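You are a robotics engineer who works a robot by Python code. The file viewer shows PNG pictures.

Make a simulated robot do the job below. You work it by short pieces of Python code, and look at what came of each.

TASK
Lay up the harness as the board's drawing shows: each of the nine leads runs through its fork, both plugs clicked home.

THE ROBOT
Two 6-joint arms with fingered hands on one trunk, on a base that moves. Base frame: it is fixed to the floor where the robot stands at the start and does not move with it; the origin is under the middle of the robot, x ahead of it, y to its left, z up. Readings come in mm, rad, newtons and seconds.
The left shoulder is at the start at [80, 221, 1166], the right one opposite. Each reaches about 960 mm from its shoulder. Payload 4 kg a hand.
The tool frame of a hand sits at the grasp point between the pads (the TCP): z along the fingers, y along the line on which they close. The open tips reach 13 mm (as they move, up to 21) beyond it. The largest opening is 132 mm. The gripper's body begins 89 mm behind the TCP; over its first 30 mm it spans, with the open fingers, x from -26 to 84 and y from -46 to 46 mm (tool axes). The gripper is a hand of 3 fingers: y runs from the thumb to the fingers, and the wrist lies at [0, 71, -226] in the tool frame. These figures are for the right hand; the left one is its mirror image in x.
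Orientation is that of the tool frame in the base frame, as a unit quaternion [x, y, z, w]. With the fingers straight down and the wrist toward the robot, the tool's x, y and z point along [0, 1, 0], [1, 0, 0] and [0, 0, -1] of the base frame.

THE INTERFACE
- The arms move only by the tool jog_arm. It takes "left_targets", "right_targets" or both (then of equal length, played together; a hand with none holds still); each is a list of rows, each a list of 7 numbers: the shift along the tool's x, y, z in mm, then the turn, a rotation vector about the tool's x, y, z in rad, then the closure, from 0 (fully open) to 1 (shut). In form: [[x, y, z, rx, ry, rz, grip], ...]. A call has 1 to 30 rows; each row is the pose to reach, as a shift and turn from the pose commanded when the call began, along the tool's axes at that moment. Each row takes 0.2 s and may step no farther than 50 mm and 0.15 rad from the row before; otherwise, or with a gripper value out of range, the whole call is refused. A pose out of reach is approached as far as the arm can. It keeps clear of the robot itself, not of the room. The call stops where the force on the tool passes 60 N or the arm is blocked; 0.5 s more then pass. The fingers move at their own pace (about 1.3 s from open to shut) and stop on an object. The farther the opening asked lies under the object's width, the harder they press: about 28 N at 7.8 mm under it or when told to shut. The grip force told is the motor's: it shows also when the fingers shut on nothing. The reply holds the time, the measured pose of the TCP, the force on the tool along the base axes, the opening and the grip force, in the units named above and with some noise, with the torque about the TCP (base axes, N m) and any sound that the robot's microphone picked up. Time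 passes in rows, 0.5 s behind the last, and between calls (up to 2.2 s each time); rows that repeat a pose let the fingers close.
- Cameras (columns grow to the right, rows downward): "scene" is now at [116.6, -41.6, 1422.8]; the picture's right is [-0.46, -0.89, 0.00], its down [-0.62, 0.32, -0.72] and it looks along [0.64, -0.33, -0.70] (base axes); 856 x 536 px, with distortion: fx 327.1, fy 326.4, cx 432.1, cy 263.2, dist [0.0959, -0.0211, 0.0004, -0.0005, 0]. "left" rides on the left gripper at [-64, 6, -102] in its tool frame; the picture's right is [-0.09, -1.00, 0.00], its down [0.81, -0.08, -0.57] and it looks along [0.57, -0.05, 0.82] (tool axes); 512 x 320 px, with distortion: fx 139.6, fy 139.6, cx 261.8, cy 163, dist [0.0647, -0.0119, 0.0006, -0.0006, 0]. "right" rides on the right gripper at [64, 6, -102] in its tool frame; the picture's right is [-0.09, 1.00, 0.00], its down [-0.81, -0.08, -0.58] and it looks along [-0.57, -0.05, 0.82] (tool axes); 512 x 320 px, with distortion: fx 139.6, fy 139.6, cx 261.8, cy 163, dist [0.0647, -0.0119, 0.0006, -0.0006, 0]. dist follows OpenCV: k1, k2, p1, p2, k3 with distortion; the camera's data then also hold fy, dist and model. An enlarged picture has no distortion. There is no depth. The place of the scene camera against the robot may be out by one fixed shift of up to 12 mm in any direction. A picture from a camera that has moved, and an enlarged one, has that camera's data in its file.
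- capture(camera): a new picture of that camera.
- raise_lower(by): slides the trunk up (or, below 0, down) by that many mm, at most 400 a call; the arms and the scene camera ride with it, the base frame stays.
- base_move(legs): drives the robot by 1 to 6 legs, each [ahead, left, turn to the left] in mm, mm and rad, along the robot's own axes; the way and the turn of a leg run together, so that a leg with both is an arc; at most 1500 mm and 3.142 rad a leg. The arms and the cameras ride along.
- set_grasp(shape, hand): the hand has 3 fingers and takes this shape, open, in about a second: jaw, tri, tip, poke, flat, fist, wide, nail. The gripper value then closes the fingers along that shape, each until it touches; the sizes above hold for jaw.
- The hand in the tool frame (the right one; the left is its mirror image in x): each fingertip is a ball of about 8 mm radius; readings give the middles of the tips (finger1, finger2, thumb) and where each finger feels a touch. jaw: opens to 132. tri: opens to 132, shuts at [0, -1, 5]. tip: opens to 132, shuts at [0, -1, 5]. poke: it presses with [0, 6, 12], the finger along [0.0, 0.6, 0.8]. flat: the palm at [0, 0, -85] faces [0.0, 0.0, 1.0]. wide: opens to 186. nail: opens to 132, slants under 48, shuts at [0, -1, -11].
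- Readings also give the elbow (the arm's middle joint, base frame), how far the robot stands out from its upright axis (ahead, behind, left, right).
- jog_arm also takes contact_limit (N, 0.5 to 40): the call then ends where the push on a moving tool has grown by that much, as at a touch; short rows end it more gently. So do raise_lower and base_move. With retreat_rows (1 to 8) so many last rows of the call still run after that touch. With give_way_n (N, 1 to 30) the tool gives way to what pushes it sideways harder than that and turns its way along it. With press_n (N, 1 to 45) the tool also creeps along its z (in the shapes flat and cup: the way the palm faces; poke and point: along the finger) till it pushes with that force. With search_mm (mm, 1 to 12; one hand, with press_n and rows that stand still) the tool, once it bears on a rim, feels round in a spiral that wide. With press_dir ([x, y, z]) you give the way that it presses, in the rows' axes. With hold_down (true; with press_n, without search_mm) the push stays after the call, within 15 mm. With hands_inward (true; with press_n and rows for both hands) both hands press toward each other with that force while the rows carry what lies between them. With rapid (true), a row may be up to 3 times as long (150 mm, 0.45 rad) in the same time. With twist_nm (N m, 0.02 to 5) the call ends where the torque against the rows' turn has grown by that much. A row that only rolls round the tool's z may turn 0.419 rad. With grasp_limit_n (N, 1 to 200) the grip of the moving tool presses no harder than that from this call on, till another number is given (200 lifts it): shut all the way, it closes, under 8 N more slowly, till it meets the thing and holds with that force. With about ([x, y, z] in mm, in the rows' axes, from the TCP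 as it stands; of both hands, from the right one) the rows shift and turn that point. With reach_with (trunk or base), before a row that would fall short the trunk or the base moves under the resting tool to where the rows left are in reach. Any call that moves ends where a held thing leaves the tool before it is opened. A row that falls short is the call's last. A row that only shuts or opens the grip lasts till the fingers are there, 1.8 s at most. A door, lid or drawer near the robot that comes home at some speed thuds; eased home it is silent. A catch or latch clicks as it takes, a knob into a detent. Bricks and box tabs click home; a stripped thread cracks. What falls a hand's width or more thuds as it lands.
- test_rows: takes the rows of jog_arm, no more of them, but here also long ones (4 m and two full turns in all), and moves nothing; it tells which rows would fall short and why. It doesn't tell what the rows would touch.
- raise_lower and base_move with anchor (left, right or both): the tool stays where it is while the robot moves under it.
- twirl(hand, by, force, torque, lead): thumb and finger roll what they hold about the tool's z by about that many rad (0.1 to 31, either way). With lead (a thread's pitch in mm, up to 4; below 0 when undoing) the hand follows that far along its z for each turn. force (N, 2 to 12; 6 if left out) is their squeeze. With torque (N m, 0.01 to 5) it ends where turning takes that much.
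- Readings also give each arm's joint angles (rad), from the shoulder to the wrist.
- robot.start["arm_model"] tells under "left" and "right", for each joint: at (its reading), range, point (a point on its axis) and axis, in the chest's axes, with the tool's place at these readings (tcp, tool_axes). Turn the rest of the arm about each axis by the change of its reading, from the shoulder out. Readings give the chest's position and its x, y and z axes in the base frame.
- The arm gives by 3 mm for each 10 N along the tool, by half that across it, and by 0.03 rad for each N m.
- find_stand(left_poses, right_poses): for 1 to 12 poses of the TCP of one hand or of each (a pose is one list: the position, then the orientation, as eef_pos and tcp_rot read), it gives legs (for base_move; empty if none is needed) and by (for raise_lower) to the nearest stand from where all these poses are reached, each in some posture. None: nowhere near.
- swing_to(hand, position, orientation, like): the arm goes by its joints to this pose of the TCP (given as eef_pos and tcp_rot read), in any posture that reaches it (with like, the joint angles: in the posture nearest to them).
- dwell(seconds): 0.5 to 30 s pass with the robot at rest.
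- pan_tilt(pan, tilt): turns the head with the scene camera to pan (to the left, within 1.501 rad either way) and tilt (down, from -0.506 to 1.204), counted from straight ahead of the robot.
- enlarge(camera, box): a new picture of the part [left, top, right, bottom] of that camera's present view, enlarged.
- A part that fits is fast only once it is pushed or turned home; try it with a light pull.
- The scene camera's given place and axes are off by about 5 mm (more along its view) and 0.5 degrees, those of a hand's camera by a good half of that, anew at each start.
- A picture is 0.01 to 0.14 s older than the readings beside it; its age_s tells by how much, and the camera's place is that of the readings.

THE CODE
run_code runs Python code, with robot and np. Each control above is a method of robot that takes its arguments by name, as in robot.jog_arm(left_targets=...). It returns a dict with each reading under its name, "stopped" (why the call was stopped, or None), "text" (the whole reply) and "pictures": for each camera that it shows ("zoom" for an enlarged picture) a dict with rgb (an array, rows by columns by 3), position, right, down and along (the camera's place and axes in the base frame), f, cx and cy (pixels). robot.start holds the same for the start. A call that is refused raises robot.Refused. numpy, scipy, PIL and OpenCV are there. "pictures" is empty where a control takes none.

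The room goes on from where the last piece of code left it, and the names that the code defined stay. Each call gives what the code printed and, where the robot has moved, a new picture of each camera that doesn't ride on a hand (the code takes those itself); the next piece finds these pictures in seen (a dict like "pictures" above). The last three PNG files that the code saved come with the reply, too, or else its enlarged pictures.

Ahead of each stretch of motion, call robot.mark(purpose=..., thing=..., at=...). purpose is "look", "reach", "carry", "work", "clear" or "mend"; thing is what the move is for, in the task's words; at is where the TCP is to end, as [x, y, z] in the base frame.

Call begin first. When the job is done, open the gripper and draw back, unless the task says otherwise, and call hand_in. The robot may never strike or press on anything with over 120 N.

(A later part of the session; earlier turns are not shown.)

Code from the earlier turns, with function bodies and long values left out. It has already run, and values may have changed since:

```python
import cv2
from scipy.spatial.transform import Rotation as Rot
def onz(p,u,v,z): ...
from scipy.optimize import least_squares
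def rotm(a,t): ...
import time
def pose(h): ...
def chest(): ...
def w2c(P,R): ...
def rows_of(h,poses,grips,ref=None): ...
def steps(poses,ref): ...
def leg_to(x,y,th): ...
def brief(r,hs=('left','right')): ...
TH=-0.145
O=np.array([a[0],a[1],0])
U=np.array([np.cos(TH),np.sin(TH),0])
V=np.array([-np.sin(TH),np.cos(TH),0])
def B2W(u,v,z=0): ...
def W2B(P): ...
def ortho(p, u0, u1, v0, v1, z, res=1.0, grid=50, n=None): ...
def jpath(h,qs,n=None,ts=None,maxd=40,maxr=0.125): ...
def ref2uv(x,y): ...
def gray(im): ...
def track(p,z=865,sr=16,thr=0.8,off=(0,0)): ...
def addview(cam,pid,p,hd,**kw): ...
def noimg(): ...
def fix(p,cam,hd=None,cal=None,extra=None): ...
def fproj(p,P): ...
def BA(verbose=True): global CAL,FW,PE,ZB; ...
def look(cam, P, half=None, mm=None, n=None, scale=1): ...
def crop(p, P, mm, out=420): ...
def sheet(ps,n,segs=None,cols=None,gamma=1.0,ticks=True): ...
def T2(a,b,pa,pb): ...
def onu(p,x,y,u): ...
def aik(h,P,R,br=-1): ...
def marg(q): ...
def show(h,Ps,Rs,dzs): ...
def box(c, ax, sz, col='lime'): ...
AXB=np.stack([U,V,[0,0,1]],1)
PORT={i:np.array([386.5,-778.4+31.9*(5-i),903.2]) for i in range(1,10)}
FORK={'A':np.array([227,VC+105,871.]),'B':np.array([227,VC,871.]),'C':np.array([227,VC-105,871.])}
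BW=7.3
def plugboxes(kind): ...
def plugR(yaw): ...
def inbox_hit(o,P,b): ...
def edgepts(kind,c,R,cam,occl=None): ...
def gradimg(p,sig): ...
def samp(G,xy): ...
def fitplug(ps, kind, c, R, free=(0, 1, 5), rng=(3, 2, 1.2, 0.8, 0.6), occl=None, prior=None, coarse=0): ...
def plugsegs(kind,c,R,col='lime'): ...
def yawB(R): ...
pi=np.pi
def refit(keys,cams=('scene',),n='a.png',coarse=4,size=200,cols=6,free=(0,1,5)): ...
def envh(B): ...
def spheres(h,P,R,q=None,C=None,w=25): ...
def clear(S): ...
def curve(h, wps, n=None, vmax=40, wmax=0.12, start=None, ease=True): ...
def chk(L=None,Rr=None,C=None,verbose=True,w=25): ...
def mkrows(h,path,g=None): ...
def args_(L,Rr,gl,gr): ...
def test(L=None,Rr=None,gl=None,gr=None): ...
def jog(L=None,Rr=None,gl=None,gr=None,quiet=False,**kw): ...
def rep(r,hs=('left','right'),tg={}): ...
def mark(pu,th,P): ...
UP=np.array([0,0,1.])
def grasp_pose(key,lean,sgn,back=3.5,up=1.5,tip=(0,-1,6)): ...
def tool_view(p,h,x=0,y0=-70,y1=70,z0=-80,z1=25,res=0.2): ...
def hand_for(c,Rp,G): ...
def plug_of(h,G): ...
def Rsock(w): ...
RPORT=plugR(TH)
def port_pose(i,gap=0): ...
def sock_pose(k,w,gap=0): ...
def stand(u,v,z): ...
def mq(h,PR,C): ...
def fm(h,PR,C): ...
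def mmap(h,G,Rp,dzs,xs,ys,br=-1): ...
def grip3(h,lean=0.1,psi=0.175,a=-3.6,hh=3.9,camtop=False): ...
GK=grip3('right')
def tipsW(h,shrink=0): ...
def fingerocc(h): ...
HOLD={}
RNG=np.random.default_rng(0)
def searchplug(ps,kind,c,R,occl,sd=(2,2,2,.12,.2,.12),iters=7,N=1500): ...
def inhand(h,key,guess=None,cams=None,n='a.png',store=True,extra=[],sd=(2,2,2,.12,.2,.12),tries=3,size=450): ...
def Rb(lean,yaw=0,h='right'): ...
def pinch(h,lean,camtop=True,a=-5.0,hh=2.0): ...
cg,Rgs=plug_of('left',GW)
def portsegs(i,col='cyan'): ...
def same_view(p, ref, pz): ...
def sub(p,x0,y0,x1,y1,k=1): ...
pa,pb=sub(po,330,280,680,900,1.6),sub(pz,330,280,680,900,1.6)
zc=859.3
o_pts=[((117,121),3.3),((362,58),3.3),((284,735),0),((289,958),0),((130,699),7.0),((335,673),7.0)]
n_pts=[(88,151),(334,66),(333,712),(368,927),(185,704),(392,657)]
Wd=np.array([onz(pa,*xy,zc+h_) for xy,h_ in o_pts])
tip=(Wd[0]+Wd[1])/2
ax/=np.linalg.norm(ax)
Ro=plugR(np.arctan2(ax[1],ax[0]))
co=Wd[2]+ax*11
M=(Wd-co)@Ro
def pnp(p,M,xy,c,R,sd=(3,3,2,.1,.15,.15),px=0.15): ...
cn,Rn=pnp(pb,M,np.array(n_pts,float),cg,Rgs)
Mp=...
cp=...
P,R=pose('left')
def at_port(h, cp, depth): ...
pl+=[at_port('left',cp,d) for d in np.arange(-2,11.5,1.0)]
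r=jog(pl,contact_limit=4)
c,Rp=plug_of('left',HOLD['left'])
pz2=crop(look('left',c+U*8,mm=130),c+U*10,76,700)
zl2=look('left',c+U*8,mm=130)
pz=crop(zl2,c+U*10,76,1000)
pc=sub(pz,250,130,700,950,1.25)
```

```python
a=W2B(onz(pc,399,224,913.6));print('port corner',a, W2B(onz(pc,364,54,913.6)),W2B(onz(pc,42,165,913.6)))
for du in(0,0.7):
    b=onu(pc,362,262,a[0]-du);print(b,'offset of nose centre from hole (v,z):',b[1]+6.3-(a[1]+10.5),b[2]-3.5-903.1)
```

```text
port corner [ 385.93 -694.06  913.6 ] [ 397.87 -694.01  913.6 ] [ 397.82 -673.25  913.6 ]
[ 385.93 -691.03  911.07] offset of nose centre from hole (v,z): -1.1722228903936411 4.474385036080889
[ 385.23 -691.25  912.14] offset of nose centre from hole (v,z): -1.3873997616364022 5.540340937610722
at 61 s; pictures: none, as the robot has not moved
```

```python
def pnp2(p,pts,lines,c,R,extra=None,sd=(3,3,3,.1,.15,.15),px=0.15):
    k=p['f']/((c-p['position'])@p['along']);sd=np.array(sd)
    def res(x):
        cc=c+R@x[:3];RR=R@Rot.from_rotvec(x[3:]).as_matrix();o=[]
        for m,xy in pts:o+=list((fproj(p,cc+RR@np.array(m,float))[0]-xy)/k/px)
        for m1,m2,xys in lines:
            a,b=fproj(p,cc+np.array([m1,m2],float)@RR.T);t=(b-a)/np.linalg.norm(b-a)
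            o+=[(t[0]*(q[1]-a[1])-t[1]*(q[0]-a[0]))/k/px for q in xys]
        if extra:o+=extra(cc,RR)
        return np.r_[o,x/sd]
    so=least_squares(res,np.zeros(6));cov=np.linalg.inv(so.jac.T@so.jac)
    print('pnp d',so.x.round(3).tolist(),'sd',np.sqrt(np.diag(cov)).round(3).tolist(),'res',(so.fun[:-6]*px).round(2))
    return c+R@so.x[:3],R@Rot.from_rotvec(so.x[3:]).as_matrix()
c,Rp=plug_of('left',HOLD['left'])
pts=[((19.4,-6.3,3.4),(362,262)),((-11,0,0),(360,795)),((-21,0,0),(388,968))]
lines=[((19.4,-6,3.4),(19.4,6,3.4),[(160,330),(330,270)]),((-11,-7,7),(-11,7,7),[(232,783),(405,738)]),((-11,-7,-7.1),(-11,7,-7.1),[(296,858),(472,808)])]
for ex in(None,lambda cc,RR:[((cc+RR@[20.1,0,0]-O)@U-385.9)/0.2]):
    cn,Rn=pnp2(pc,pts,lines,c,RPORT,ex);print(W2B(cn),W2B(cn+Rn@[20,0,0]),[(Rn.T@(t-cn)).round(1) for t,_r in tipsW('left')])
sheet([pc],'a.png',plugsegs('w',cn,Rn),gamma=1.5)
```

```text
pnp d [-2.447, -0.696, 4.789, -0.06, -0.017, -0.018] sd [0.241, 0.151, 0.521, 0.031, 0.009, 0.008] res [-0.04 -0.04  0.02  0.03  0.02  0.05 -0.    0.12  0.06 -0.1  -0.16  0.04]
[ 366.36 -684.7   907.58] [ 386.35 -685.06  907.94] [array([ -0.5, -11.9,  17.3]), array([-6.9, 13.4,  4.8]), array([ -5.9, -13.3,   3.7])]
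pnp d [-2.774, -0.834, 5.478, -0.049, -0.009, -0.014] sd [0.155, 0.128, 0.345, 0.03, 0.007, 0.008] res [-0.03 -0.07  0.02  0.07  0.04  0.13 -0.06  0.08  0.02 -0.14 -0.06  0.14  0.17]
[ 366.03 -684.84  908.27] [ 386.03 -685.11  908.46] [array([ -0.4, -11.5,  16.7]), array([-6.5, 13.7,  3.9]), array([ -5.7, -13.1,   3.1])]
at 61 s; pictures: a.png
```

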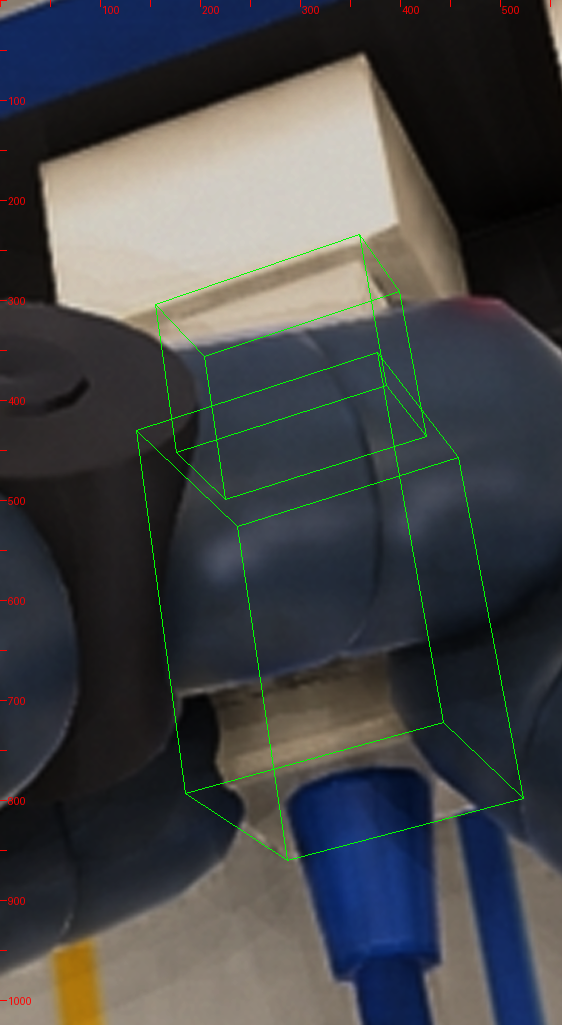

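```python
def plugboxes(kind):
    return [[(-11,11),(-BW,BW),(-BW,BW)],[(11,19.5),(-6.4,6.4),(-3.5,3.5)] if kind=='w' else [(11,19.5),(-5,5),(-5,5)]]
NOSE=20.1
P,R=pose('left');HOLD['left']=(Rn.T@(P-cn),Rn.T@R);cp=B2W(385.93,-683.56,903.1)
def at_port(h,cp,depth): return hand_for(cp+U*(depth-NOSE),RPORT,HOLD[h])
Pa,Ra=at_port('left',cp,-1.5)
pl=[(P-U*1.5,R),((P-U*1.5+Pa)/2,Ra),(Pa,Ra),(Pa,Ra)]+[at_port('left',cp,d) for d in np.arange(-0.5,11.5,1.0)]
r=jog(pl,contact_limit=6)
c,Rp=plug_of('left',HOLD['left']);print('depth',(c+Rp@[NOSE,0,0]-cp)@U,W2B(c),r['left_fingertips'])
pz2=crop(look('left',c+U*8,mm=130),c+U*10,76,700);sheet([pz2],'a.png',gamma=1.4)
```

```text
t 64.3 stopped stopped in row 15 (left hand): the force on the tool changed by as much as was asked; the commanded pose now lies on the row's line, as far along as the tool got ['left_touch: [-, [9.1, 8.3, 5.1], [2.2, -4.9, 2.7]]', 'right_touch: [[9.8, 4.9, 10.6], [-9.1, 8.4, 4.2], [-1.2, -5.0, 3.5]]', "left joints allow a turn about the tool's z of: [1.396, -0.873]", "stopped in row 15 (left hand): the force on the tool changed by as much as was asked; the commanded pose now lies on the row's line, as far along as the tool got"]
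  left [ 363.6 -687.1  912.7] F(uvz) [-2.   0.4  0.5] w 6.9 g 21.5 miss [-6.4  0.5  0.7] 0.005
depth 4.119722800573124 [ 369.95 -683.03  903.79] [[-12.1, -2.1, -0.2], [11.7, 13.7, 4.2], [-0.3, -10.2, 3.1]]
at 64 s; pictures: scene, a.png
```

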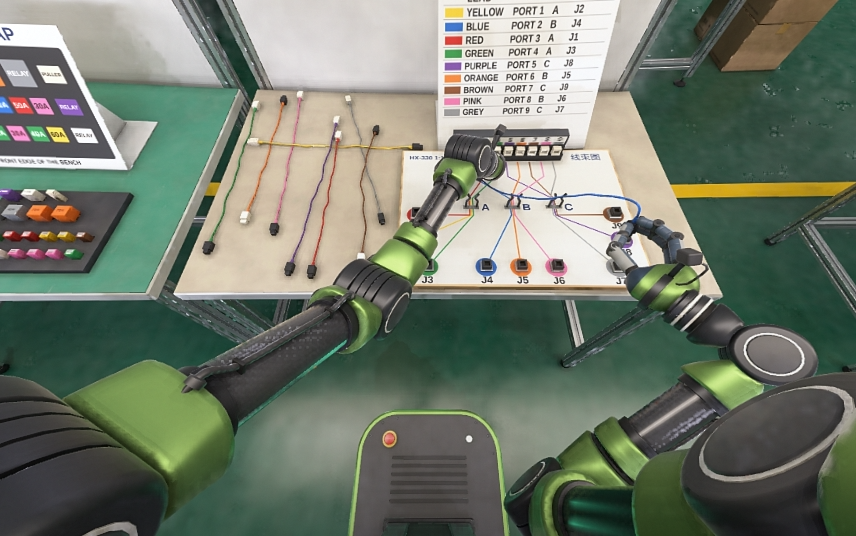

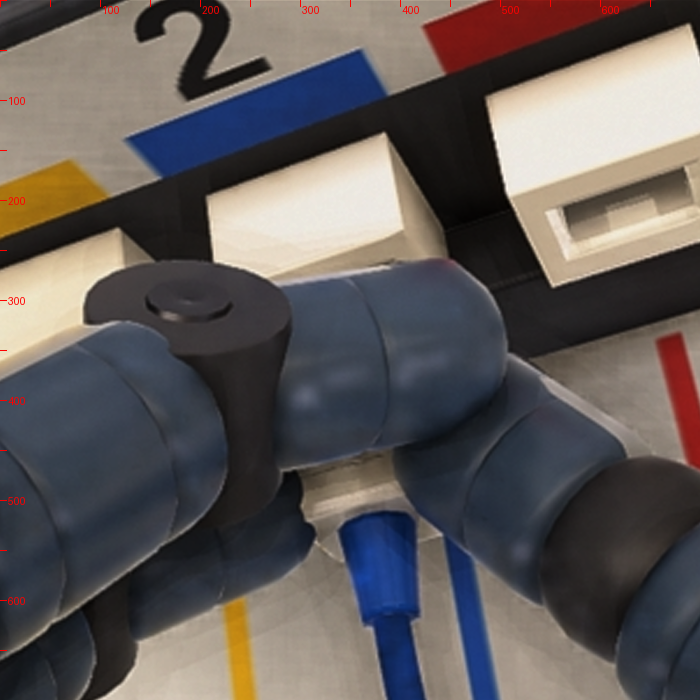

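```python
P,R=pose('left')
r=jog([(P,R)]*6,press_n=14,press_dir=(R.T@U).tolist())
c,Rp=plug_of('left',HOLD['left']);print('depth',(c+Rp@[NOSE,0,0]-cp)@U,W2B(c),r['left_fingertips'])
pz2=crop(look('left',c+U*8,mm=130),c+U*10,76,700);sheet([pz2],'a.png',plugsegs('w',cp-U*11,RPORT),gamma=1.4)
```

```text
t 66.0 stopped None ['left_mean force: [-8.57, 0.58, 1.98]', 'left_touch: [-, [9.1, 9.1, 4.6], [2.0, -5.1, 3.4]]', 'right_mean force: [0.09, 0.15, -0.11]', 'right_touch: [[10.1, 5.9, 11.1], [-10.8, 8.3, 4.0], [-0.9, -5.4, 4.0]]', "left joints allow a turn about the tool's z of: [1.222, -0.873]", 'heard: snap']
  left [ 369.4 -688.1  911.8] F(uvz) [-8.3 -0.6  2.7] w 6.8 g 22.3 miss [ 5.8 -1.  -0.9] 0.005
depth 9.882094837683336 [ 375.71 -684.    902.87] [[-12.1, -2.1, -0.2], [11.7, 13.7, 4.2], [-0.3, -10.2, 3.1]]
at 66 s; pictures: scene, a.png
```

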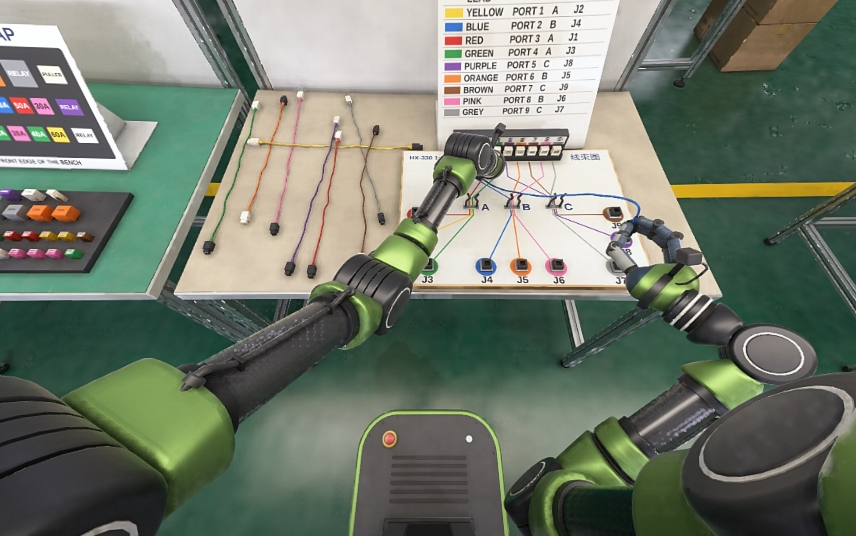

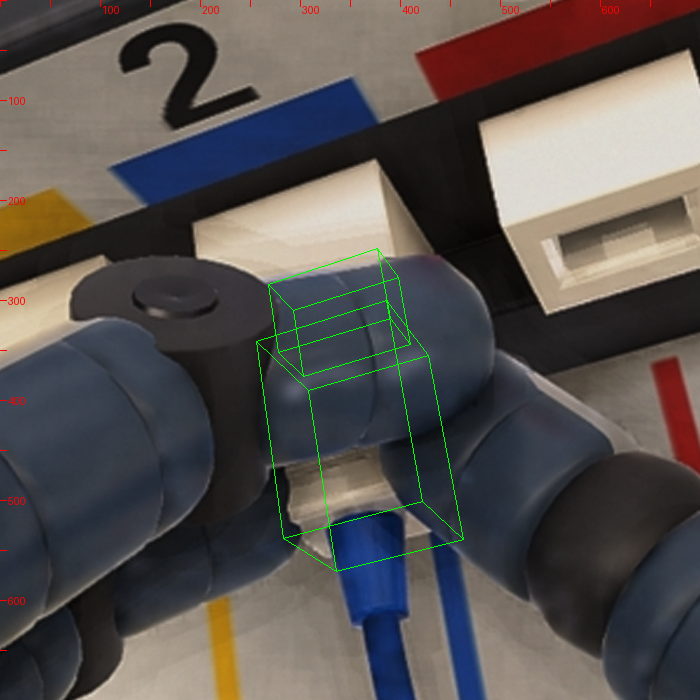

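```python
P,R=pose('left')
r=jog([(P-U*d,R) for d in(2,3.5,4,4,4)])
c,Rp=plug_of('left',HOLD['left']);print('depth',(c+Rp@[NOSE,0,0]-cp)@U)
```

```text
t 67.1 stopped None ['left_mean force: [-0.05, -1.68, 0.06]', 'left_touch: [-, [9.2, 9.3, 5.4], [2.3, -5.6, 3.5]]', 'right_mean force: [-0.18, -0.1, 0.38]', 'right_touch: [[9.6, 5.5, 10.8], [-10.0, 9.3, 3.6], [-0.9, -4.5, 3.7]]', "left joints allow a turn about the tool's z of: [1.396, -0.873]"]
  left [ 368.7 -688.   911. ] F(uvz) [ 0.9 -1.8  0.4] w 6.2 g 22.1 miss [ 3.3  0.1 -0.8] 0.004
depth 9.203475223751173
at 67 s; pictures: scene
```

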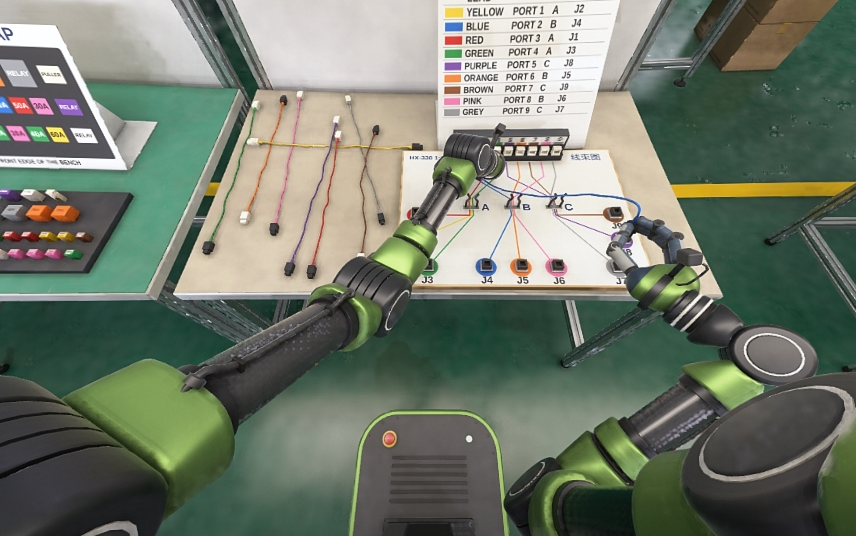

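```python
P,R=pose('left')
r=jog([(P-U*d,R) for d in(2,2,2)]);f=np.array(r['left_mean force'])@U;print('pull',f)
if f>1.5:
    P,R=pose('left');Pe=B2W(265,-600,1060)
    mark('clear','white plug of the blue lead',Pe)
    pl=[(P+U*1.5,R)]*2+curve('left',[(P+UP*25-U*8,R),(B2W(320,-660,1000),R),(Pe,Rb(0.9,-0.5,'left'))],vmax=25)
    chk(pl)
    r=jog(pl,gl=[0.86,0.82]+[0.82]*(len(pl)-2))
    PB=B2W(*FORK['B'])+UP*35
    ps=[crop(look(cm,PB+U*50,mm=330),PB+U*50,300,480) for cm in('scene','left','right')];sheet(ps,'a.png')
    c=B2W(*PORT[2])-U*12;sheet([crop(look(cm,c,mm=90),c,70,400) for cm in('scene','right')],'b.png')
```

```text
t 67.8 stopped None ['left_mean force: [3.46, -2.24, -0.52]', 'left_touch: [-, [9.2, 8.9, 4.9], [2.4, -4.7, 3.9]]', 'right_mean force: [0.13, 0.15, 0.21]', 'right_touch: [[9.2, 6.3, 11.1], [-9.8, 9.4, 4.0], [-0.6, -4.9, 3.4]]', "left joints allow a turn about the tool's z of: [1.396, -0.873]"]
  left [ 368.1 -687.7  910.8] F(uvz) [ 3.4 -1.4  0.4] w 5.8 g 21.8 miss [ 1.4  0.3 -0.2] 0.003
pull 3.7473534768700647
left 11 rows; joint margin 0.43@10 jump 0.18 clear tips -2@0 fingers 32 body 58 cam 118 arm 135 q_end [-0.21  0.5   0.    1.76  0.91 -1.58  1.28]
arm-arm 240@5
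t 71.6 stopped None ['right_touch: [[10.9, 6.0, 12.0], [-9.8, 8.4, 3.9], [-1.2, -4.1, 3.9]]', "left joints allow a turn about the tool's z of: [0.698, -1.571]"]
  left [ 262.2 -599.2 1060.7] F(uvz) [ 0.5 -0.4 -0.6] w 22.8 g 0.0 miss [-2.8  0.8  0.7] 0.005
at 72 s; pictures: scene, a.png, b.png
```

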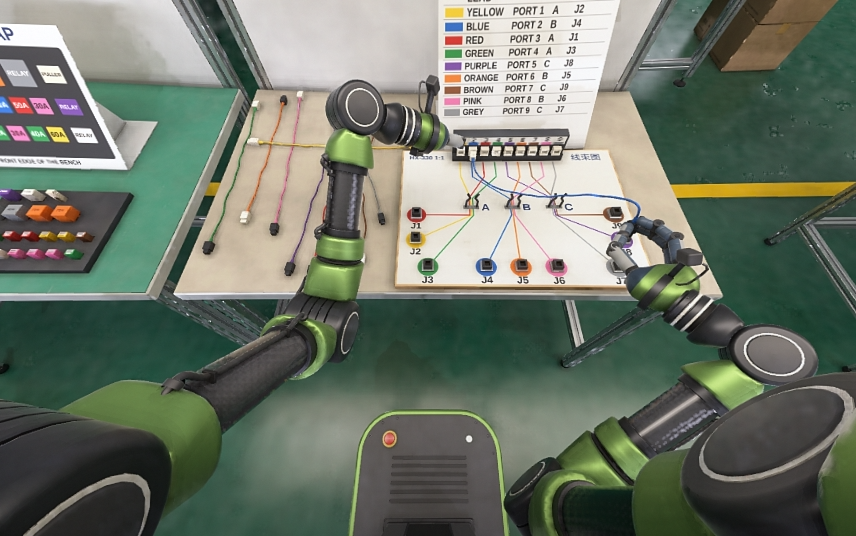

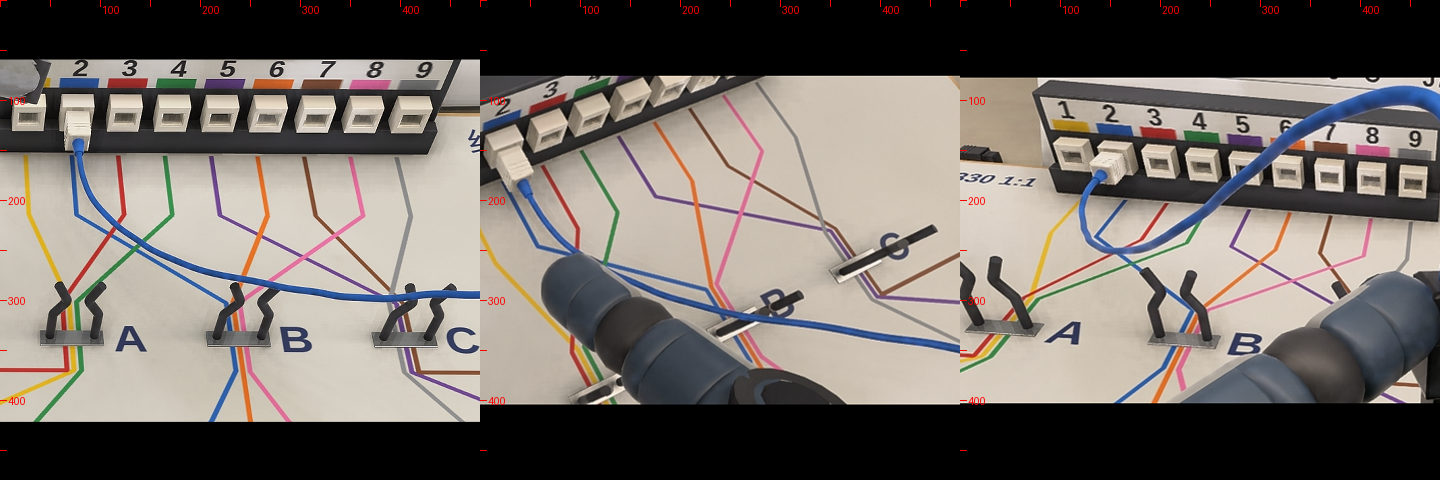

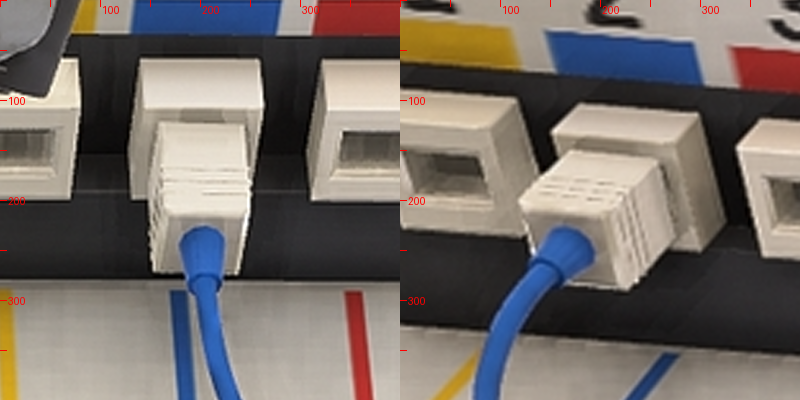

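```python
from scipy import ndimage
HSV={'blue':((100,118),90,50),'red':((172,5),120,60),'purple':((125,145),70,40),'green':((55,80),80,40),'yellow':((20,32),120,90),'orange':((7,17),140,130),'brown':((5,16),90,40),'pink':((155,174),60,120)}
def cmask(p,col):
    hsv=cv2.cvtColor(p['rgb'],cv2.COLOR_RGB2HSV).astype(int);H,S_,V_=hsv[...,0],hsv[...,1],hsv[...,2]
    if col=='grey': return (S_<45)&(V_>60)&(V_<165)&(p['rgb'][...,2].astype(int)>=p['rgb'][...,0].astype(int)-4)
    (h0,h1),s0,v0=HSV[col];m=((H>=h0)&(H<=h1)) if h0<h1 else ((H>=h0)|(H<=h1))
    m=m&(S_>s0)&(V_>v0)
    if col=='brown': m&=V_<175
    if col=='blue': m&=S_>130
    return m
def trace(ps,col,P0,d0,length=300,step=8,beam=300):
    DT=[]
    for p in ps:
        m=cmask(p,col);DT.append((ndimage.distance_transform_edt(~m)-0.5*ndimage.distance_transform_edt(m)).astype(np.float32))
    def cost(P):
        o=0
        for p,D in zip(ps,DT):
            xy=fproj(p,P);k=((P-p['position'])@p['along'])/p['f']
            d=cv2.remap(D,xy[None,:,0].astype(np.float32),xy[None,:,1].astype(np.float32),cv2.INTER_LINEAR,borderValue=99)[0]*k
            o=o+np.minimum(d+1,5)
        return o
    paths=np.array([[P0]]);dirs=np.array([d0]);sc_=np.zeros(1)
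    for i in range(int(length/step)):
        n=60 if i else 2000;idx=np.repeat(np.arange(len(paths)),n);dd=dirs[idx]+RNG.normal(0,0.16,(len(idx),3));dd/=np.linalg.norm(dd,axis=1)[:,None]
        P=paths[idx,-1]+dd*step;c=sc_[idx]+cost(P)+25*(1-(dd*dirs[idx]).sum(1))*2+np.maximum(ZB+1.5-P[:,2],0)*3
        o=np.argsort(c);key=np.round(P[o]/1.2).astype(int);_,ui=np.unique(key,axis=0,return_index=True);o=o[np.sort(ui)][:beam]
        paths=np.concatenate([paths[idx[o]],P[o,None]],1);dirs=dd[o];sc_=c[o]
    return paths[0]
def atfork(path,fk_):
    B=np.array([W2B(p) for p in path]);f=FORK[fk_]
    for a,b in zip(B,B[1:]):
        if (a[0]-f[0])*(b[0]-f[0])<=0:
            t=(a[0]-f[0])/(a[0]-b[0]);x=a+(b-a)*t;d=b-a
            return dict(dv=round(x[1]-f[1],1),z=round(x[2],1),ang=round(float(np.degrees(np.arctan2(d[1],-d[0]))),0),slope=round(float(np.degrees(np.arcsin(d[2]/np.linalg.norm(d)))),0))
def leadview(col,port,fk_,cams=('scene','left','right'),length=260,n='a.png',mm=300,size=480):
    PB=B2W(*FORK[fk_])+UP*35;Pm=(PB*0.65+B2W(*PORT[port])*0.35);ps=[look(cm,Pm,mm=480) for cm in cams]
    path=trace(ps,col,B2W(*PORT[port])-U*32,-U,length)
    print(col,atfork(path,fk_),'end',W2B(path[-1]).round())
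    if n: sheet([crop(p,Pm,mm,size) for p in ps],n,[(a,b,'yellow') for a,b in zip(path[::2],path[1::2])],ticks=False)
    return path
tr=leadview('blue',2,'B',length=400);print(np.array([W2B(p) for p in tr[::4]]).round())
```

```text
blue {'dv': np.float64(26.5), 'z': np.float64(929.2), 'ang': -50.0, 'slope': 25.0} end [  94. -901. 1070.]
[[ 354. -683.  903.]
 [ 323. -686.  902.]
 [ 294. -699.  906.]
 [ 267. -715.  914.]
 [ 245. -736.  921.]
 [ 223. -757.  932.]
 [ 204. -778.  946.]
 [ 184. -796.  964.]
 [ 165. -813.  982.]
 [ 150. -833. 1002.]
 [ 133. -851. 1023.]
 [ 117. -869. 1043.]
 [ 102. -890. 1063.]]
at 72 s; pictures: a.png
```

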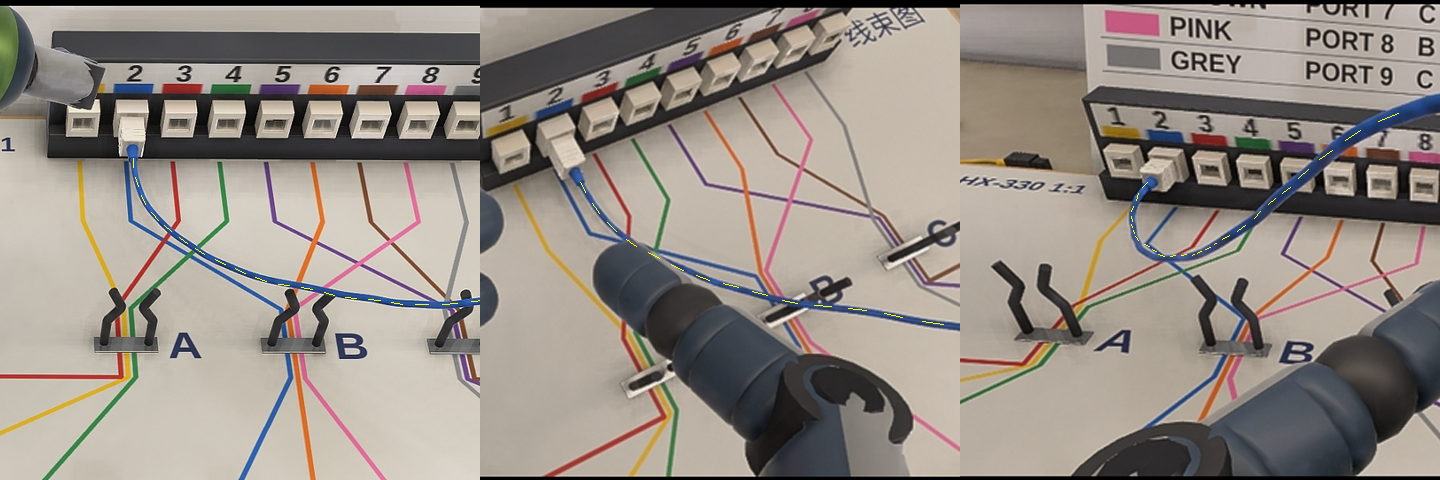

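```python
from scipy.optimize import minimize
LEN=dict(green=466,orange=407,pink=466,purple=466,red=407,grey=436,brown=406,yellow=417,blue=466)
def prongs(fk_):
    f=FORK[fk_];o=[]
    for s_ in(1,-1):
        pts=[np.array([f[0],f[1]+s_*dv,z]) for dv,z in((14,871),(14,895),(6.35,908),(12.8,921))]
        o+=list(zip(pts,pts[1:]))
    return o
def segseg(A,Bq,c,d):
    # closest points between segments A[i]-Bq[i] and c-d
    d1=Bq-A;d2=d-c;r=A-c;a=(d1*d1).sum(1);e=d2@d2;f=r@d2;cc=(d1*r).sum(1);b=d1@d2
    s_=np.clip((b*f-cc*e)/np.maximum(a*e-b*b,1e-9),0,1);t=np.clip((b*s_+f)/e,0,1);s_=np.clip((b*t-cc)/a,0,1)
    return s_,A+d1*s_[:,None]-(c+d2*t[:,None])
def rod(p0,t0_,p1,t1_,L,Lg=60,X0=None,forks=(),N=36,it=60):
    # bench coordinates; p0,p1 boot ends, t0_,t1_ directions out of the boots. Gauss-Newton, no friction
    h_=L/N
    if X0 is None:
        s_=np.linspace(0,1,N+1)[:,None];k=L*0.6
        X0=(2*s_**3-3*s_**2+1)*p0+(s_**3-2*s_**2+s_)*k*t0_+(-2*s_**3+3*s_**2)*p1-(s_**3-s_**2)*k*t1_
        X0[:,2]-=0.3*max(L-np.linalg.norm(p1-p0),0)*np.sin(pi*s_[:,0])
    X=X0.copy();X+=np.linspace(1,0,N+1)[:,None]*(p0-X[0])+np.linspace(0,1,N+1)[:,None]*(p1-X[-1])
    EI=Lg**3;n=N+3;D2=np.zeros((N+1,n))
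    for i in range(N+1): D2[i,i:i+3]=[1,-2,1]
    K=np.kron(D2.T@D2*EI/h_**3,np.eye(3));ks=3000.;kc=400.;PR=sum([prongs(f) for f in forks],[])
    Y=np.vstack([p0-t0_*h_,X,p1-t1_*h_]);fr=np.arange(6,3*(n-2))
    for k in range(it):
        g=(K@Y.ravel()).reshape(n,3);H=K.copy();g[:,2]+=h_
        E=Y[2:-1]-Y[1:-2];l=np.linalg.norm(E,axis=1);T=E/l[:,None];f=ks*(l-h_)
        g[2:-1]+=f[:,None]*T;g[1:-2]-=f[:,None]*T
        for i in range(N):
            tt=np.outer(T[i],T[i]);Bk=ks*tt+max(f[i],0)/l[i]*(np.eye(3)-tt);a=3*(i+1);b=a+3
            H[a:a+3,a:a+3]+=Bk;H[b:b+3,b:b+3]+=Bk;H[a:a+3,b:b+3]-=Bk;H[b:b+3,a:a+3]-=Bk
        fl=np.where((Y[:,0]>5)&(Y[:,0]<440)&(Y[:,1]<-490)&(Y[:,1]>-1068),873.,np.where(Y[:,0]>-5,854.,0));pen=fl-Y[:,2]
        for i in np.where(pen>0)[0]: g[i,2]-=kc*pen[i];H[3*i+2,3*i+2]+=kc
        for c_,d_ in PR:
            s_,w=segseg(Y[1:-2],Y[2:-1],c_,d_);dist=np.linalg.norm(w,axis=1)
            for i in np.where(dist<4.5)[0]:
                nn=w[i]/max(dist[i],1e-6);J=np.zeros(3*n);J[3*(i+1):3*(i+2)]=(1-s_[i])*nn;J[3*(i+2):3*(i+3)]=s_[i]*nn
                g-=(kc*(4.5-dist[i])*J).reshape(n,3);H+=kc*np.outer(J,J)
        d=-np.linalg.solve(H[np.ix_(fr,fr)]+np.eye(len(fr))*0.05,g.ravel()[fr]);m=np.abs(d).max();lim=1.5 if PR else 6
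        Y[2:-2]+=(d*min(1,lim/m)).reshape(-1,3)
        if m<0.02: break
    return Y[1:-1]
def W2Bd(d): return AXB.T@d
def bootend(c,Rp): return W2B(c-Rp[:,0]*21),W2Bd(-Rp[:,0])
def atforkB(X,f): return atfork([B2W(*x) for x in X],f)
# pose of the black plug in the right hand, by corners
ck=pose('right')[0]+pose('right')[1]@[0,0,8];zr=look('right',ck,mm=90);pkk=crop(zr,ck,50,800);sheet([pkk],'a.png',gamma=0.45)
HOLD['right']=GK;c,Rp=plug_of('right',GK);TB=np.array([W2B(p) for p in tr])
for Lg in(40,50,60,70,85):
    X=rod(PORT[2]-[32,0,0],np.array([-1.,0,0]),*bootend(c,Rp),466,Lg,it=150)
    Xd=np.concatenate([np.linspace(a,b,10) for a,b in zip(X,X[1:])])
    print(Lg,atforkB(X,'B'),np.linalg.norm(TB[:,None]-Xd[None],axis=2).min(1).mean().round(1))
```

```text
40 {'dv': np.float64(4.4), 'z': np.float64(889.1), 'ang': -38.0, 'slope': 13.0} 41.8
50 {'dv': np.float64(8.3), 'z': np.float64(892.6), 'ang': -39.0, 'slope': 14.0} 35.6
60 {'dv': np.float64(12.8), 'z': np.float64(899.6), 'ang': -40.0, 'slope': 13.0} 27.6
70 {'dv': np.float64(17.7), 'z': np.float64(907.8), 'ang': -40.0, 'slope': 16.0} 19.5
85 {'dv': np.float64(24.7), 'z': np.float64(922.1), 'ang': -40.0, 'slope': 21.0} 9.1
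at 72 s; pictures: a.png
```

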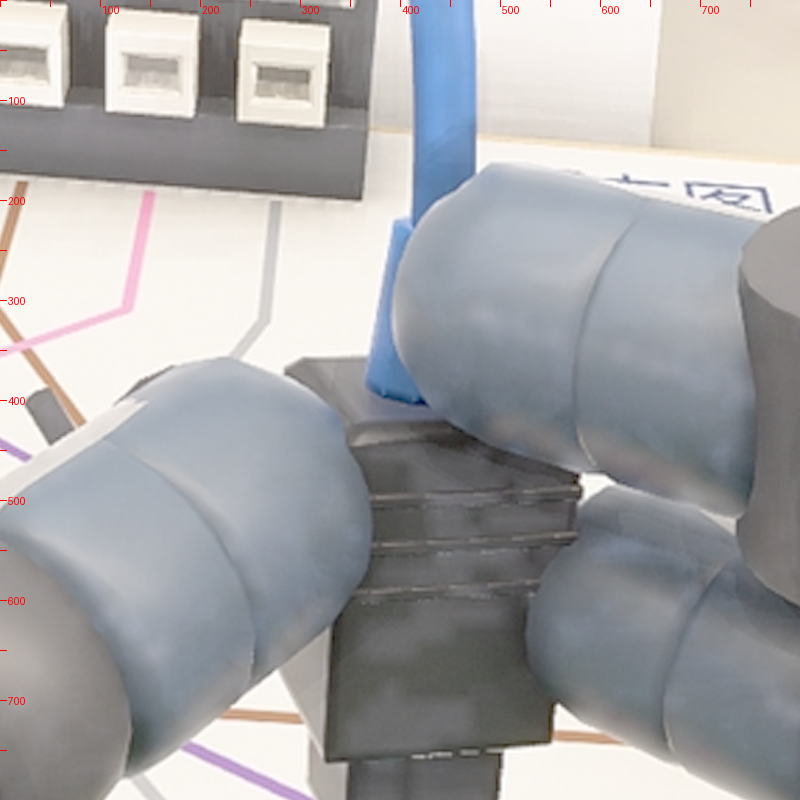

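```python
b_=7.1
c,Rp=plug_of('right',GK)
ck_,Rk_=pnp2(pkk,[((11,-b_,b_),(327,760)),((11,b_,b_),(550,741)),((-11,-b_,-b_),(288,365)),((-11,-b_,b_),(350,443)),((11,-b_,-b_),(281,672))],[],c,Rp,sd=(4,4,4,.4,.4,.4),px=0.2)
zr=look('right',ck_,mm=90)
c2,R2,e=fitplug([zr],'k',ck_,Rk_,free=range(6),rng=(0.8,0.6,0.5),occl=fingerocc('right'));print(Rp.T@(c2-c),Rot.from_matrix(Rp.T@R2).as_rotvec(),e,[(R2.T@(t-c2)).round(1) for t,_r in tipsW('right')])
P,R=pose('right');HOLD['right']=(R2.T@(P-c2),R2.T@R)
sheet([crop(zr,c2+R2[:,0]*3,50,700)],'a.png',plugsegs('k',c2,R2),gamma=0.45)
for L in(456,466,476):
  for Lg in(85,95,110,130):
    X=rod(PORT[2]-[32,0,0],np.array([-1.,0,0]),*bootend(c2,R2),L,Lg,it=150)
    Xd=np.concatenate([np.linspace(a,b,10) for a,b in zip(X,X[1:])])
    print(L,Lg,{k:float(v) for k,v in atforkB(X,'B').items()},np.linalg.norm(TB[:,None]-Xd[None],axis=2).min(1).mean().round(1))
```

```text
pnp d [4.98, 1.664, 1.424, -0.281, -0.296, -0.004] sd [0.66, 0.102, 0.751, 0.013, 0.014, 0.008] res [ 0.5   0.34 -0.4   0.14  0.06  0.03 -0.16 -0.26  0.   -0.27]
[1.06 1.45 5.13] [-0.24 -0.29 -0.02] 0.08347119333912521 [array([-20. ,   4.4,   5.3]), array([ 1.5, 14.4, -0.6]), array([ -6.3, -12.5,  -0.7])]
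456 85 {'dv': 15.5, 'z': 928.1, 'ang': -43.0, 'slope': 23.0} 7.4
456 95 {'dv': 18.0, 'z': 937.0, 'ang': -43.0, 'slope': 25.0} 6.0
456 110 {'dv': 20.2, 'z': 949.6, 'ang': -43.0, 'slope': 29.0} 13.8
456 130 {'dv': 21.6, 'z': 961.3, 'ang': -43.0, 'slope': 32.0} 21.4
466 85 {'dv': 18.6, 'z': 914.2, 'ang': -43.0, 'slope': 18.0} 12.1
466 95 {'dv': 22.6, 'z': 923.3, 'ang': -43.0, 'slope': 22.0} 5.4
466 110 {'dv': 26.7, 'z': 938.5, 'ang': -43.0, 'slope': 27.0} 10.2
466 130 {'dv': 28.2, 'z': 955.4, 'ang': -43.0, 'slope': 33.0} 21.4
476 85 {'dv': 20.8, 'z': 901.9, 'ang': -43.0, 'slope': 16.0} 18.0
476 95 {'dv': 26.0, 'z': 910.4, 'ang': -43.0, 'slope': 19.0} 10.4
476 110 {'dv': 32.9, 'z': 926.0, 'ang': -43.0, 'slope': 25.0} 7.9
476 130 {'dv': 36.0, 'z': 947.8, 'ang': -42.0, 'slope': 32.0} 21.6
at 72 s; pictures: a.png
```

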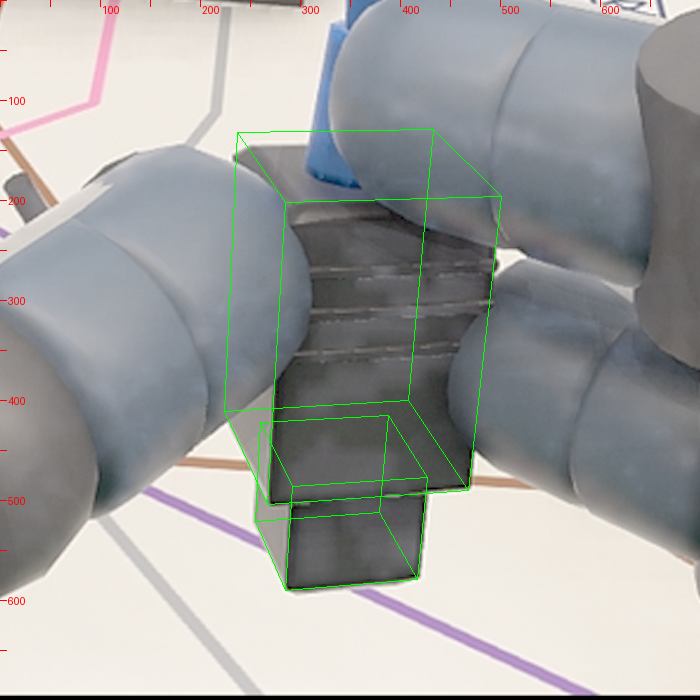

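```python
LG=98
def sim(col,port,PR,h='right',X0=None,forks=(),it=100):
    c=PR[0]-(PR[1]@HOLD[h][1].T)@HOLD[h][0];Rp=PR[1]@HOLD[h][1].T
    return rod(PORT[port]-[32,0,0],np.array([-1.,0,0]),*bootend(c,Rp),LEN[col]+2,LG,X0=X0,forks=forks,it=it)
def af(X,f):
    a=atforkB(X,f);return (float(a['dv']),float(a['z']),float(a['ang'])) if a else None
X00=sim('blue',2,pose('right'));print(af(X00,'B'))
t0=time.time();C=chest()
for name,Rh in(('horiz',Rb(1.47)),('lean.8',Rb(0.8)),('horiz roll+',rotm(U,0.7)@Rb(1.47)),('lean.8 yaw-.6',Rb(0.8,-0.6))):
    print(name)
    for u in(30,90):
        for z in(960,1040):
            print('  ',u,z,[(v,af(sim('blue',2,(B2W(u,v,z),Rh),X0=X00),'B'),round(float(marg(mq('right',(B2W(u,v,z),Rh),C))),1)) for v in(-860,-920,-980)])
print(time.time()-t0)
```

```text
(24.5, 923.6, -43.0)
horiz
   30 960 [(-860, (3.0, 872.9, -61.0), 0.4), (-920, (15.6, 873.1, -54.0), 0.4), (-980, (-4.7, 901.3, -51.0), 0.3)]
   30 1040 [(-860, (28.5, 889.9, -45.0), 0.2), (-920, (16.6, 914.5, -47.0), 0.3), (-980, (-14.4, 949.3, -49.0), 0.3)]
   90 960 [(-860, (-100.9, 901.9, -66.0), 0.5), (-920, (-105.8, 907.5, -70.0), 0.5), (-980, (-35.2, 879.6, -70.0), 0.4)]
   90 1040 [(-860, (-22.2, 888.3, -68.0), 0.3), (-920, (-27.1, 904.4, -68.0), 0.4), (-980, (-34.0, 934.8, -64.0), 0.4)]
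lean.8
   30 960 [(-860, (-33.0, 873.0, -70.0), 0.2), (-920, (5.2, 872.9, -62.0), 0.1), (-980, (-16.6, 878.4, -56.0), -0.0)]
   30 1040 [(-860, (28.4, 872.9, -48.0), 0.0), (-920, (8.0, 889.1, -52.0), -0.0), (-980, (-19.8, 930.7, -53.0), -0.1)]
   90 960 [(-860, (-134.4, 916.0, -29.0), 0.3), (-920, (-141.0, 908.1, -49.0), 0.2), (-980, (-98.9, 882.9, -79.0), 0.1)]
   90 1040 [(-860, (-9.0, 874.0, -69.0), 0.1), (-920, (-36.2, 881.4, -72.0), 0.1), (-980, (-64.0, 913.6, -70.0), -0.0)]
horiz roll+
   30 960 [(-860, (-8.3, 872.9, -59.0), 0.5), (-920, (-19.0, 875.7, -57.0), 0.5), (-980, (-33.1, 907.7, -55.0), 0.4)]
   30 1040 [(-860, (6.2, 894.7, -50.0), 0.3), (-920, (-13.5, 921.1, -53.0), 0.4), (-980, (-31.5, 948.6, -51.0), 0.5)]
   90 960 [(-860, (-91.2, 877.2, -70.0), 0.6), (-920, (-104.6, 881.9, -72.0), 0.6), (-980, (-105.3, 895.2, -70.0), 0.5)]
   90 1040 [(-860, (-26.8, 880.5, -63.0), 0.4), (-920, (-64.7, 910.8, -68.0), 0.5), (-980, (-88.2, 948.5, -67.0), 0.6)]
lean.8 yaw-.6
   30 960 [(-860, (-13.7, 872.8, -63.0), 0.0), (-920, (-15.4, 872.9, -59.0), 0.1), (-980, (-30.9, 898.4, -56.0), 0.2)]
   30 1040 [(-860, (11.3, 882.6, -50.0), -0.1), (-920, (-8.8, 909.2, -54.0), -0.1), (-980, (-30.2, 943.7, -52.0), 0.0)]
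   90 960 [(-860, (-121.0, 888.3, -59.0), 0.2), (-920, (-124.4, 887.5, -70.0), 0.2), (-980, (-104.0, 885.2, -72.0), 0.3)]
   90 1040 [(-860, (-26.7, 877.1, -67.0), 0.0), (-920, (-60.0, 898.7, -69.0), 0.1), (-980, (-84.9, 936.8, -68.0), 0.2)]
1.0394885540008545
at 72 s; pictures: none, as the robot has not moved
```

```python
def simpath(col,port,fk_,path,X0,h='right',forks=None,show=True):
    out=[];X=X0;prev=pose(h)
    for PR in path:
        X=sim(col,port,PR,h,X,forks or (fk_,),it=120);out.append(af(X,fk_))
    if show: print(out)
    return X
PJ4,RJ4=hand_for(*sock_pose('J4',-U,gap=9+12),HOLD['right']);print(W2B(PJ4),AXB.T@RJ4,fm('right',(PJ4,RJ4),C))
Rh=pose('right')[1]
wp=[(B2W(22,-945,1072),Rh),(B2W(25,-958,1050),Rh),(B2W(30,-952,990),Rh),(B2W(20,-860,975),Rh),(B2W(30,-760,965),RJ4),(PJ4,RJ4)]
path=curve('right',wp,vmax=10)
X=simpath('blue',2,'B',path,X00);print(X[::3].round())
chk(None,curve('right',wp))
```

```text
[  48.24 -696.15  928.3 ] [[-0.14 -0.27  0.95]
 [ 0.2  -0.95 -0.24]
 [ 0.97  0.15  0.19]] -0.12 [-0.5, -0.5, 2.0, -3.0, -0.2, -2.0]
[(21.3, 930.8, -43.0), (18.0, 937.5, -44.0), (14.9, 943.5, -44.0), (12.0, 948.2, -43.0), (9.5, 951.5, -43.0), (7.4, 953.5, -44.0), (5.6, 953.6, -44.0), (4.2, 951.9, -44.0), (3.4, 948.7, -45.0), (3.6, 944.6, -45.0), (5.0, 939.5, -46.0), (7.0, 933.0, -46.0), (9.0, 925.8, -47.0), (4.1, 919.1, -48.0), (0.6, 912.2, -49.0), (3.8, 901.3, -49.0), (6.9, 895.7, -49.0), (7.3, 893.4, -49.0), (7.2, 889.8, -49.0), (7.2, 885.1, -49.0), (7.2, 880.0, -50.0), (7.2, 874.7, -50.0), (7.0, 874.2, -51.0), (6.8, 873.8, -53.0), (6.6, 873.7, -54.0), (6.4, 873.6, -54.0), (6.3, 873.5, -55.0), (6.3, 873.5, -55.0), (6.4, 873.6, -54.0), (6.5, 873.6, -54.0), (6.6, 873.6, -53.0), (6.7, 873.7, -53.0), (6.8, 873.7, -52.0), (6.9, 873.8, -51.0), (7.0, 873.8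, -51.0), (7.2, 873.8, -50.0), (7.3, 873.8, -49.0), (7.5, 873.9, -48.0), (7.6, 873.8, -47.0), (7.6, 873.7, -47.0), (7.7, 873.6, -46.0), (7.7, 873.5, -46.0), (7.8, 873.4, -45.0), (7.8, 873.4, -45.0), (7.9, 873.3, -44.0), (7.9, 873.2, -44.0), (8.0, 873.1, -43.0), (8.0, 873.0, -43.0), (8.0, 873.0, -43.0), (8.1, 872.9, -42.0)]
[[ 354. -683.  903.]
 [ 318. -692.  896.]
 [ 287. -712.  885.]
 [ 259. -738.  876.]
 [ 232. -766.  873.]
 [ 202. -791.  877.]
 [ 170. -808.  890.]
 [ 140. -813.  914.]
 [ 113. -805.  941.]
 [  92. -785.  965.]
 [  73. -754.  979.]
 [  59. -719.  973.]
 [  52. -699.  942.]]
right 13 rows; joint margin -0.12@12 jump 5.80 clear tips 41@11 fingers 33 body 844 cam 928 arm 868 q_end [-0.47 -0.52  0.    1.97 -2.99 -0.18 -1.97]
arm-arm 196@12
at 72 s; pictures: none, as the robot has not moved
```

```python
wp=[(B2W(22,-948,1068),Rh),(B2W(26,-962,1045),Rh),(B2W(30,-962,1012),Rh)]
path=curve('right',wp,vmax=10);X=simpath('blue',2,'B',path,X00)
mark('work','the blue lead into fork B',B2W(30,-950,975))
if chk(None,path): r=jog(None,path)
tr=leadview('blue',2,'B',mm=200)
```

```text
[(19.4, 933.8, -43.0), (13.7, 943.6, -44.0), (8.6, 950.2, -44.0), (4.7, 952.4, -44.0), (2.2, 948.9, -45.0), (2.2, 942.2, -46.0), (4.1, 935.0, -47.0), (6.1, 927.6, -47.0), (5.3, 921.5, -48.0), (2.9, 916.8, -49.0)]
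right 10 rows; joint margin 0.19@0 jump 0.04 clear tips 120@9 fingers 129 body 983 cam 1046 arm 884 q_end [ 1.   -0.22  0.    2.19  1.45 -1.76  0.31]
arm-arm 302@0
t 74.0 stopped None ['right_touch: [[8.0, 5.9, 12.2], [-9.9, 9.4, 3.8], [-0.8, -4.7, 4.5]]', "right joints allow a turn about the tool's z of: [1.571, -1.92]"]
  right [  29.4 -962.4 1011.8] F(uvz) [0.7 0.7 0.2] w 10.7 g 14.4 miss [-0.6 -0.4 -0.2] 0.0
blue {'dv': np.float64(-2.9), 'z': np.float64(914.9), 'ang': -57.0, 'slope': 17.0} end [ 170. -839.  950.]
at 74 s; pictures: scene, a.png
```

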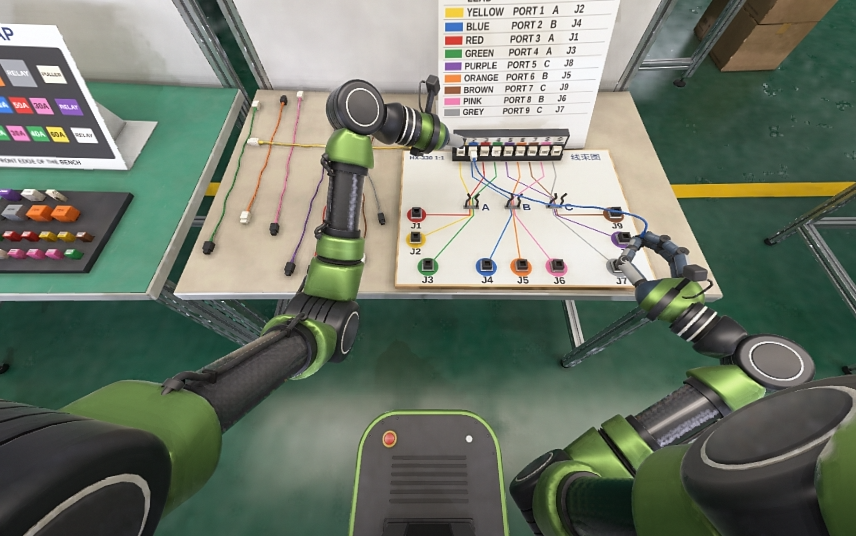

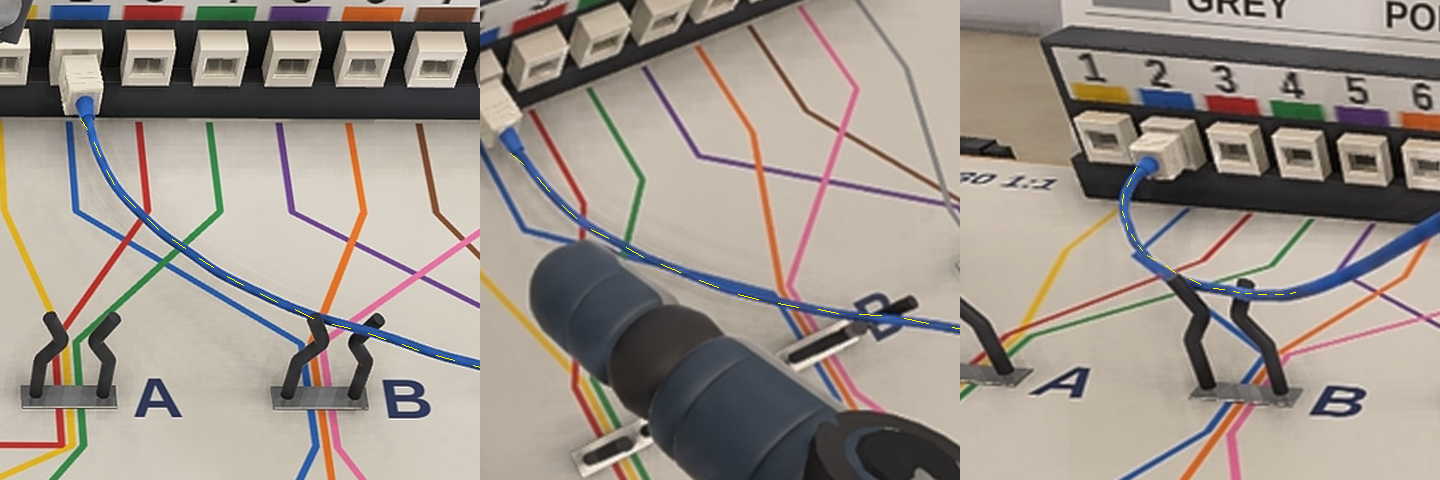

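```python
path=curve('right',[(B2W(28,-955,975),Rh),(B2W(5,-890,955),Rh),(B2W(0,-830,955),Rh)],vmax=14)
if chk(None,path): r=jog(None,path)
tr=leadview('blue',2,'B',mm=200)
```

```text
right 15 rows; joint margin 0.24@0 jump 0.05 clear tips 71@9 fingers 91 body 926 cam 989 arm 886 q_end [ 0.72 -0.6   0.    2.28  1.36 -1.44  0.07]
arm-arm 277@11
t 76.4 stopped None ['right_touch: [[7.2, 5.5, 12.1], [-9.8, 9.1, 4.0], [-1.4, -3.5, 3.5]]', "right hand out of reach, approached as far as the arm can: row 9 (row 9: the arm would meet the robot's body; short by 9.0 mm and 0.0 rad)", "right joints allow a turn about the tool's z of: [0.175, 0.0]"]
  right [   7.9 -902.   955.4] F(uvz) [-0.1  0.6  0.6] w 10.7 g 14.1 miss [  7.9 -72.    0.4] 0.003
blue {'dv': np.float64(-2.3), 'z': np.float64(911.3), 'ang': -59.0, 'slope': -0.0} end [ 179. -854.  898.]
at 76 s; pictures: scene, a.png
```

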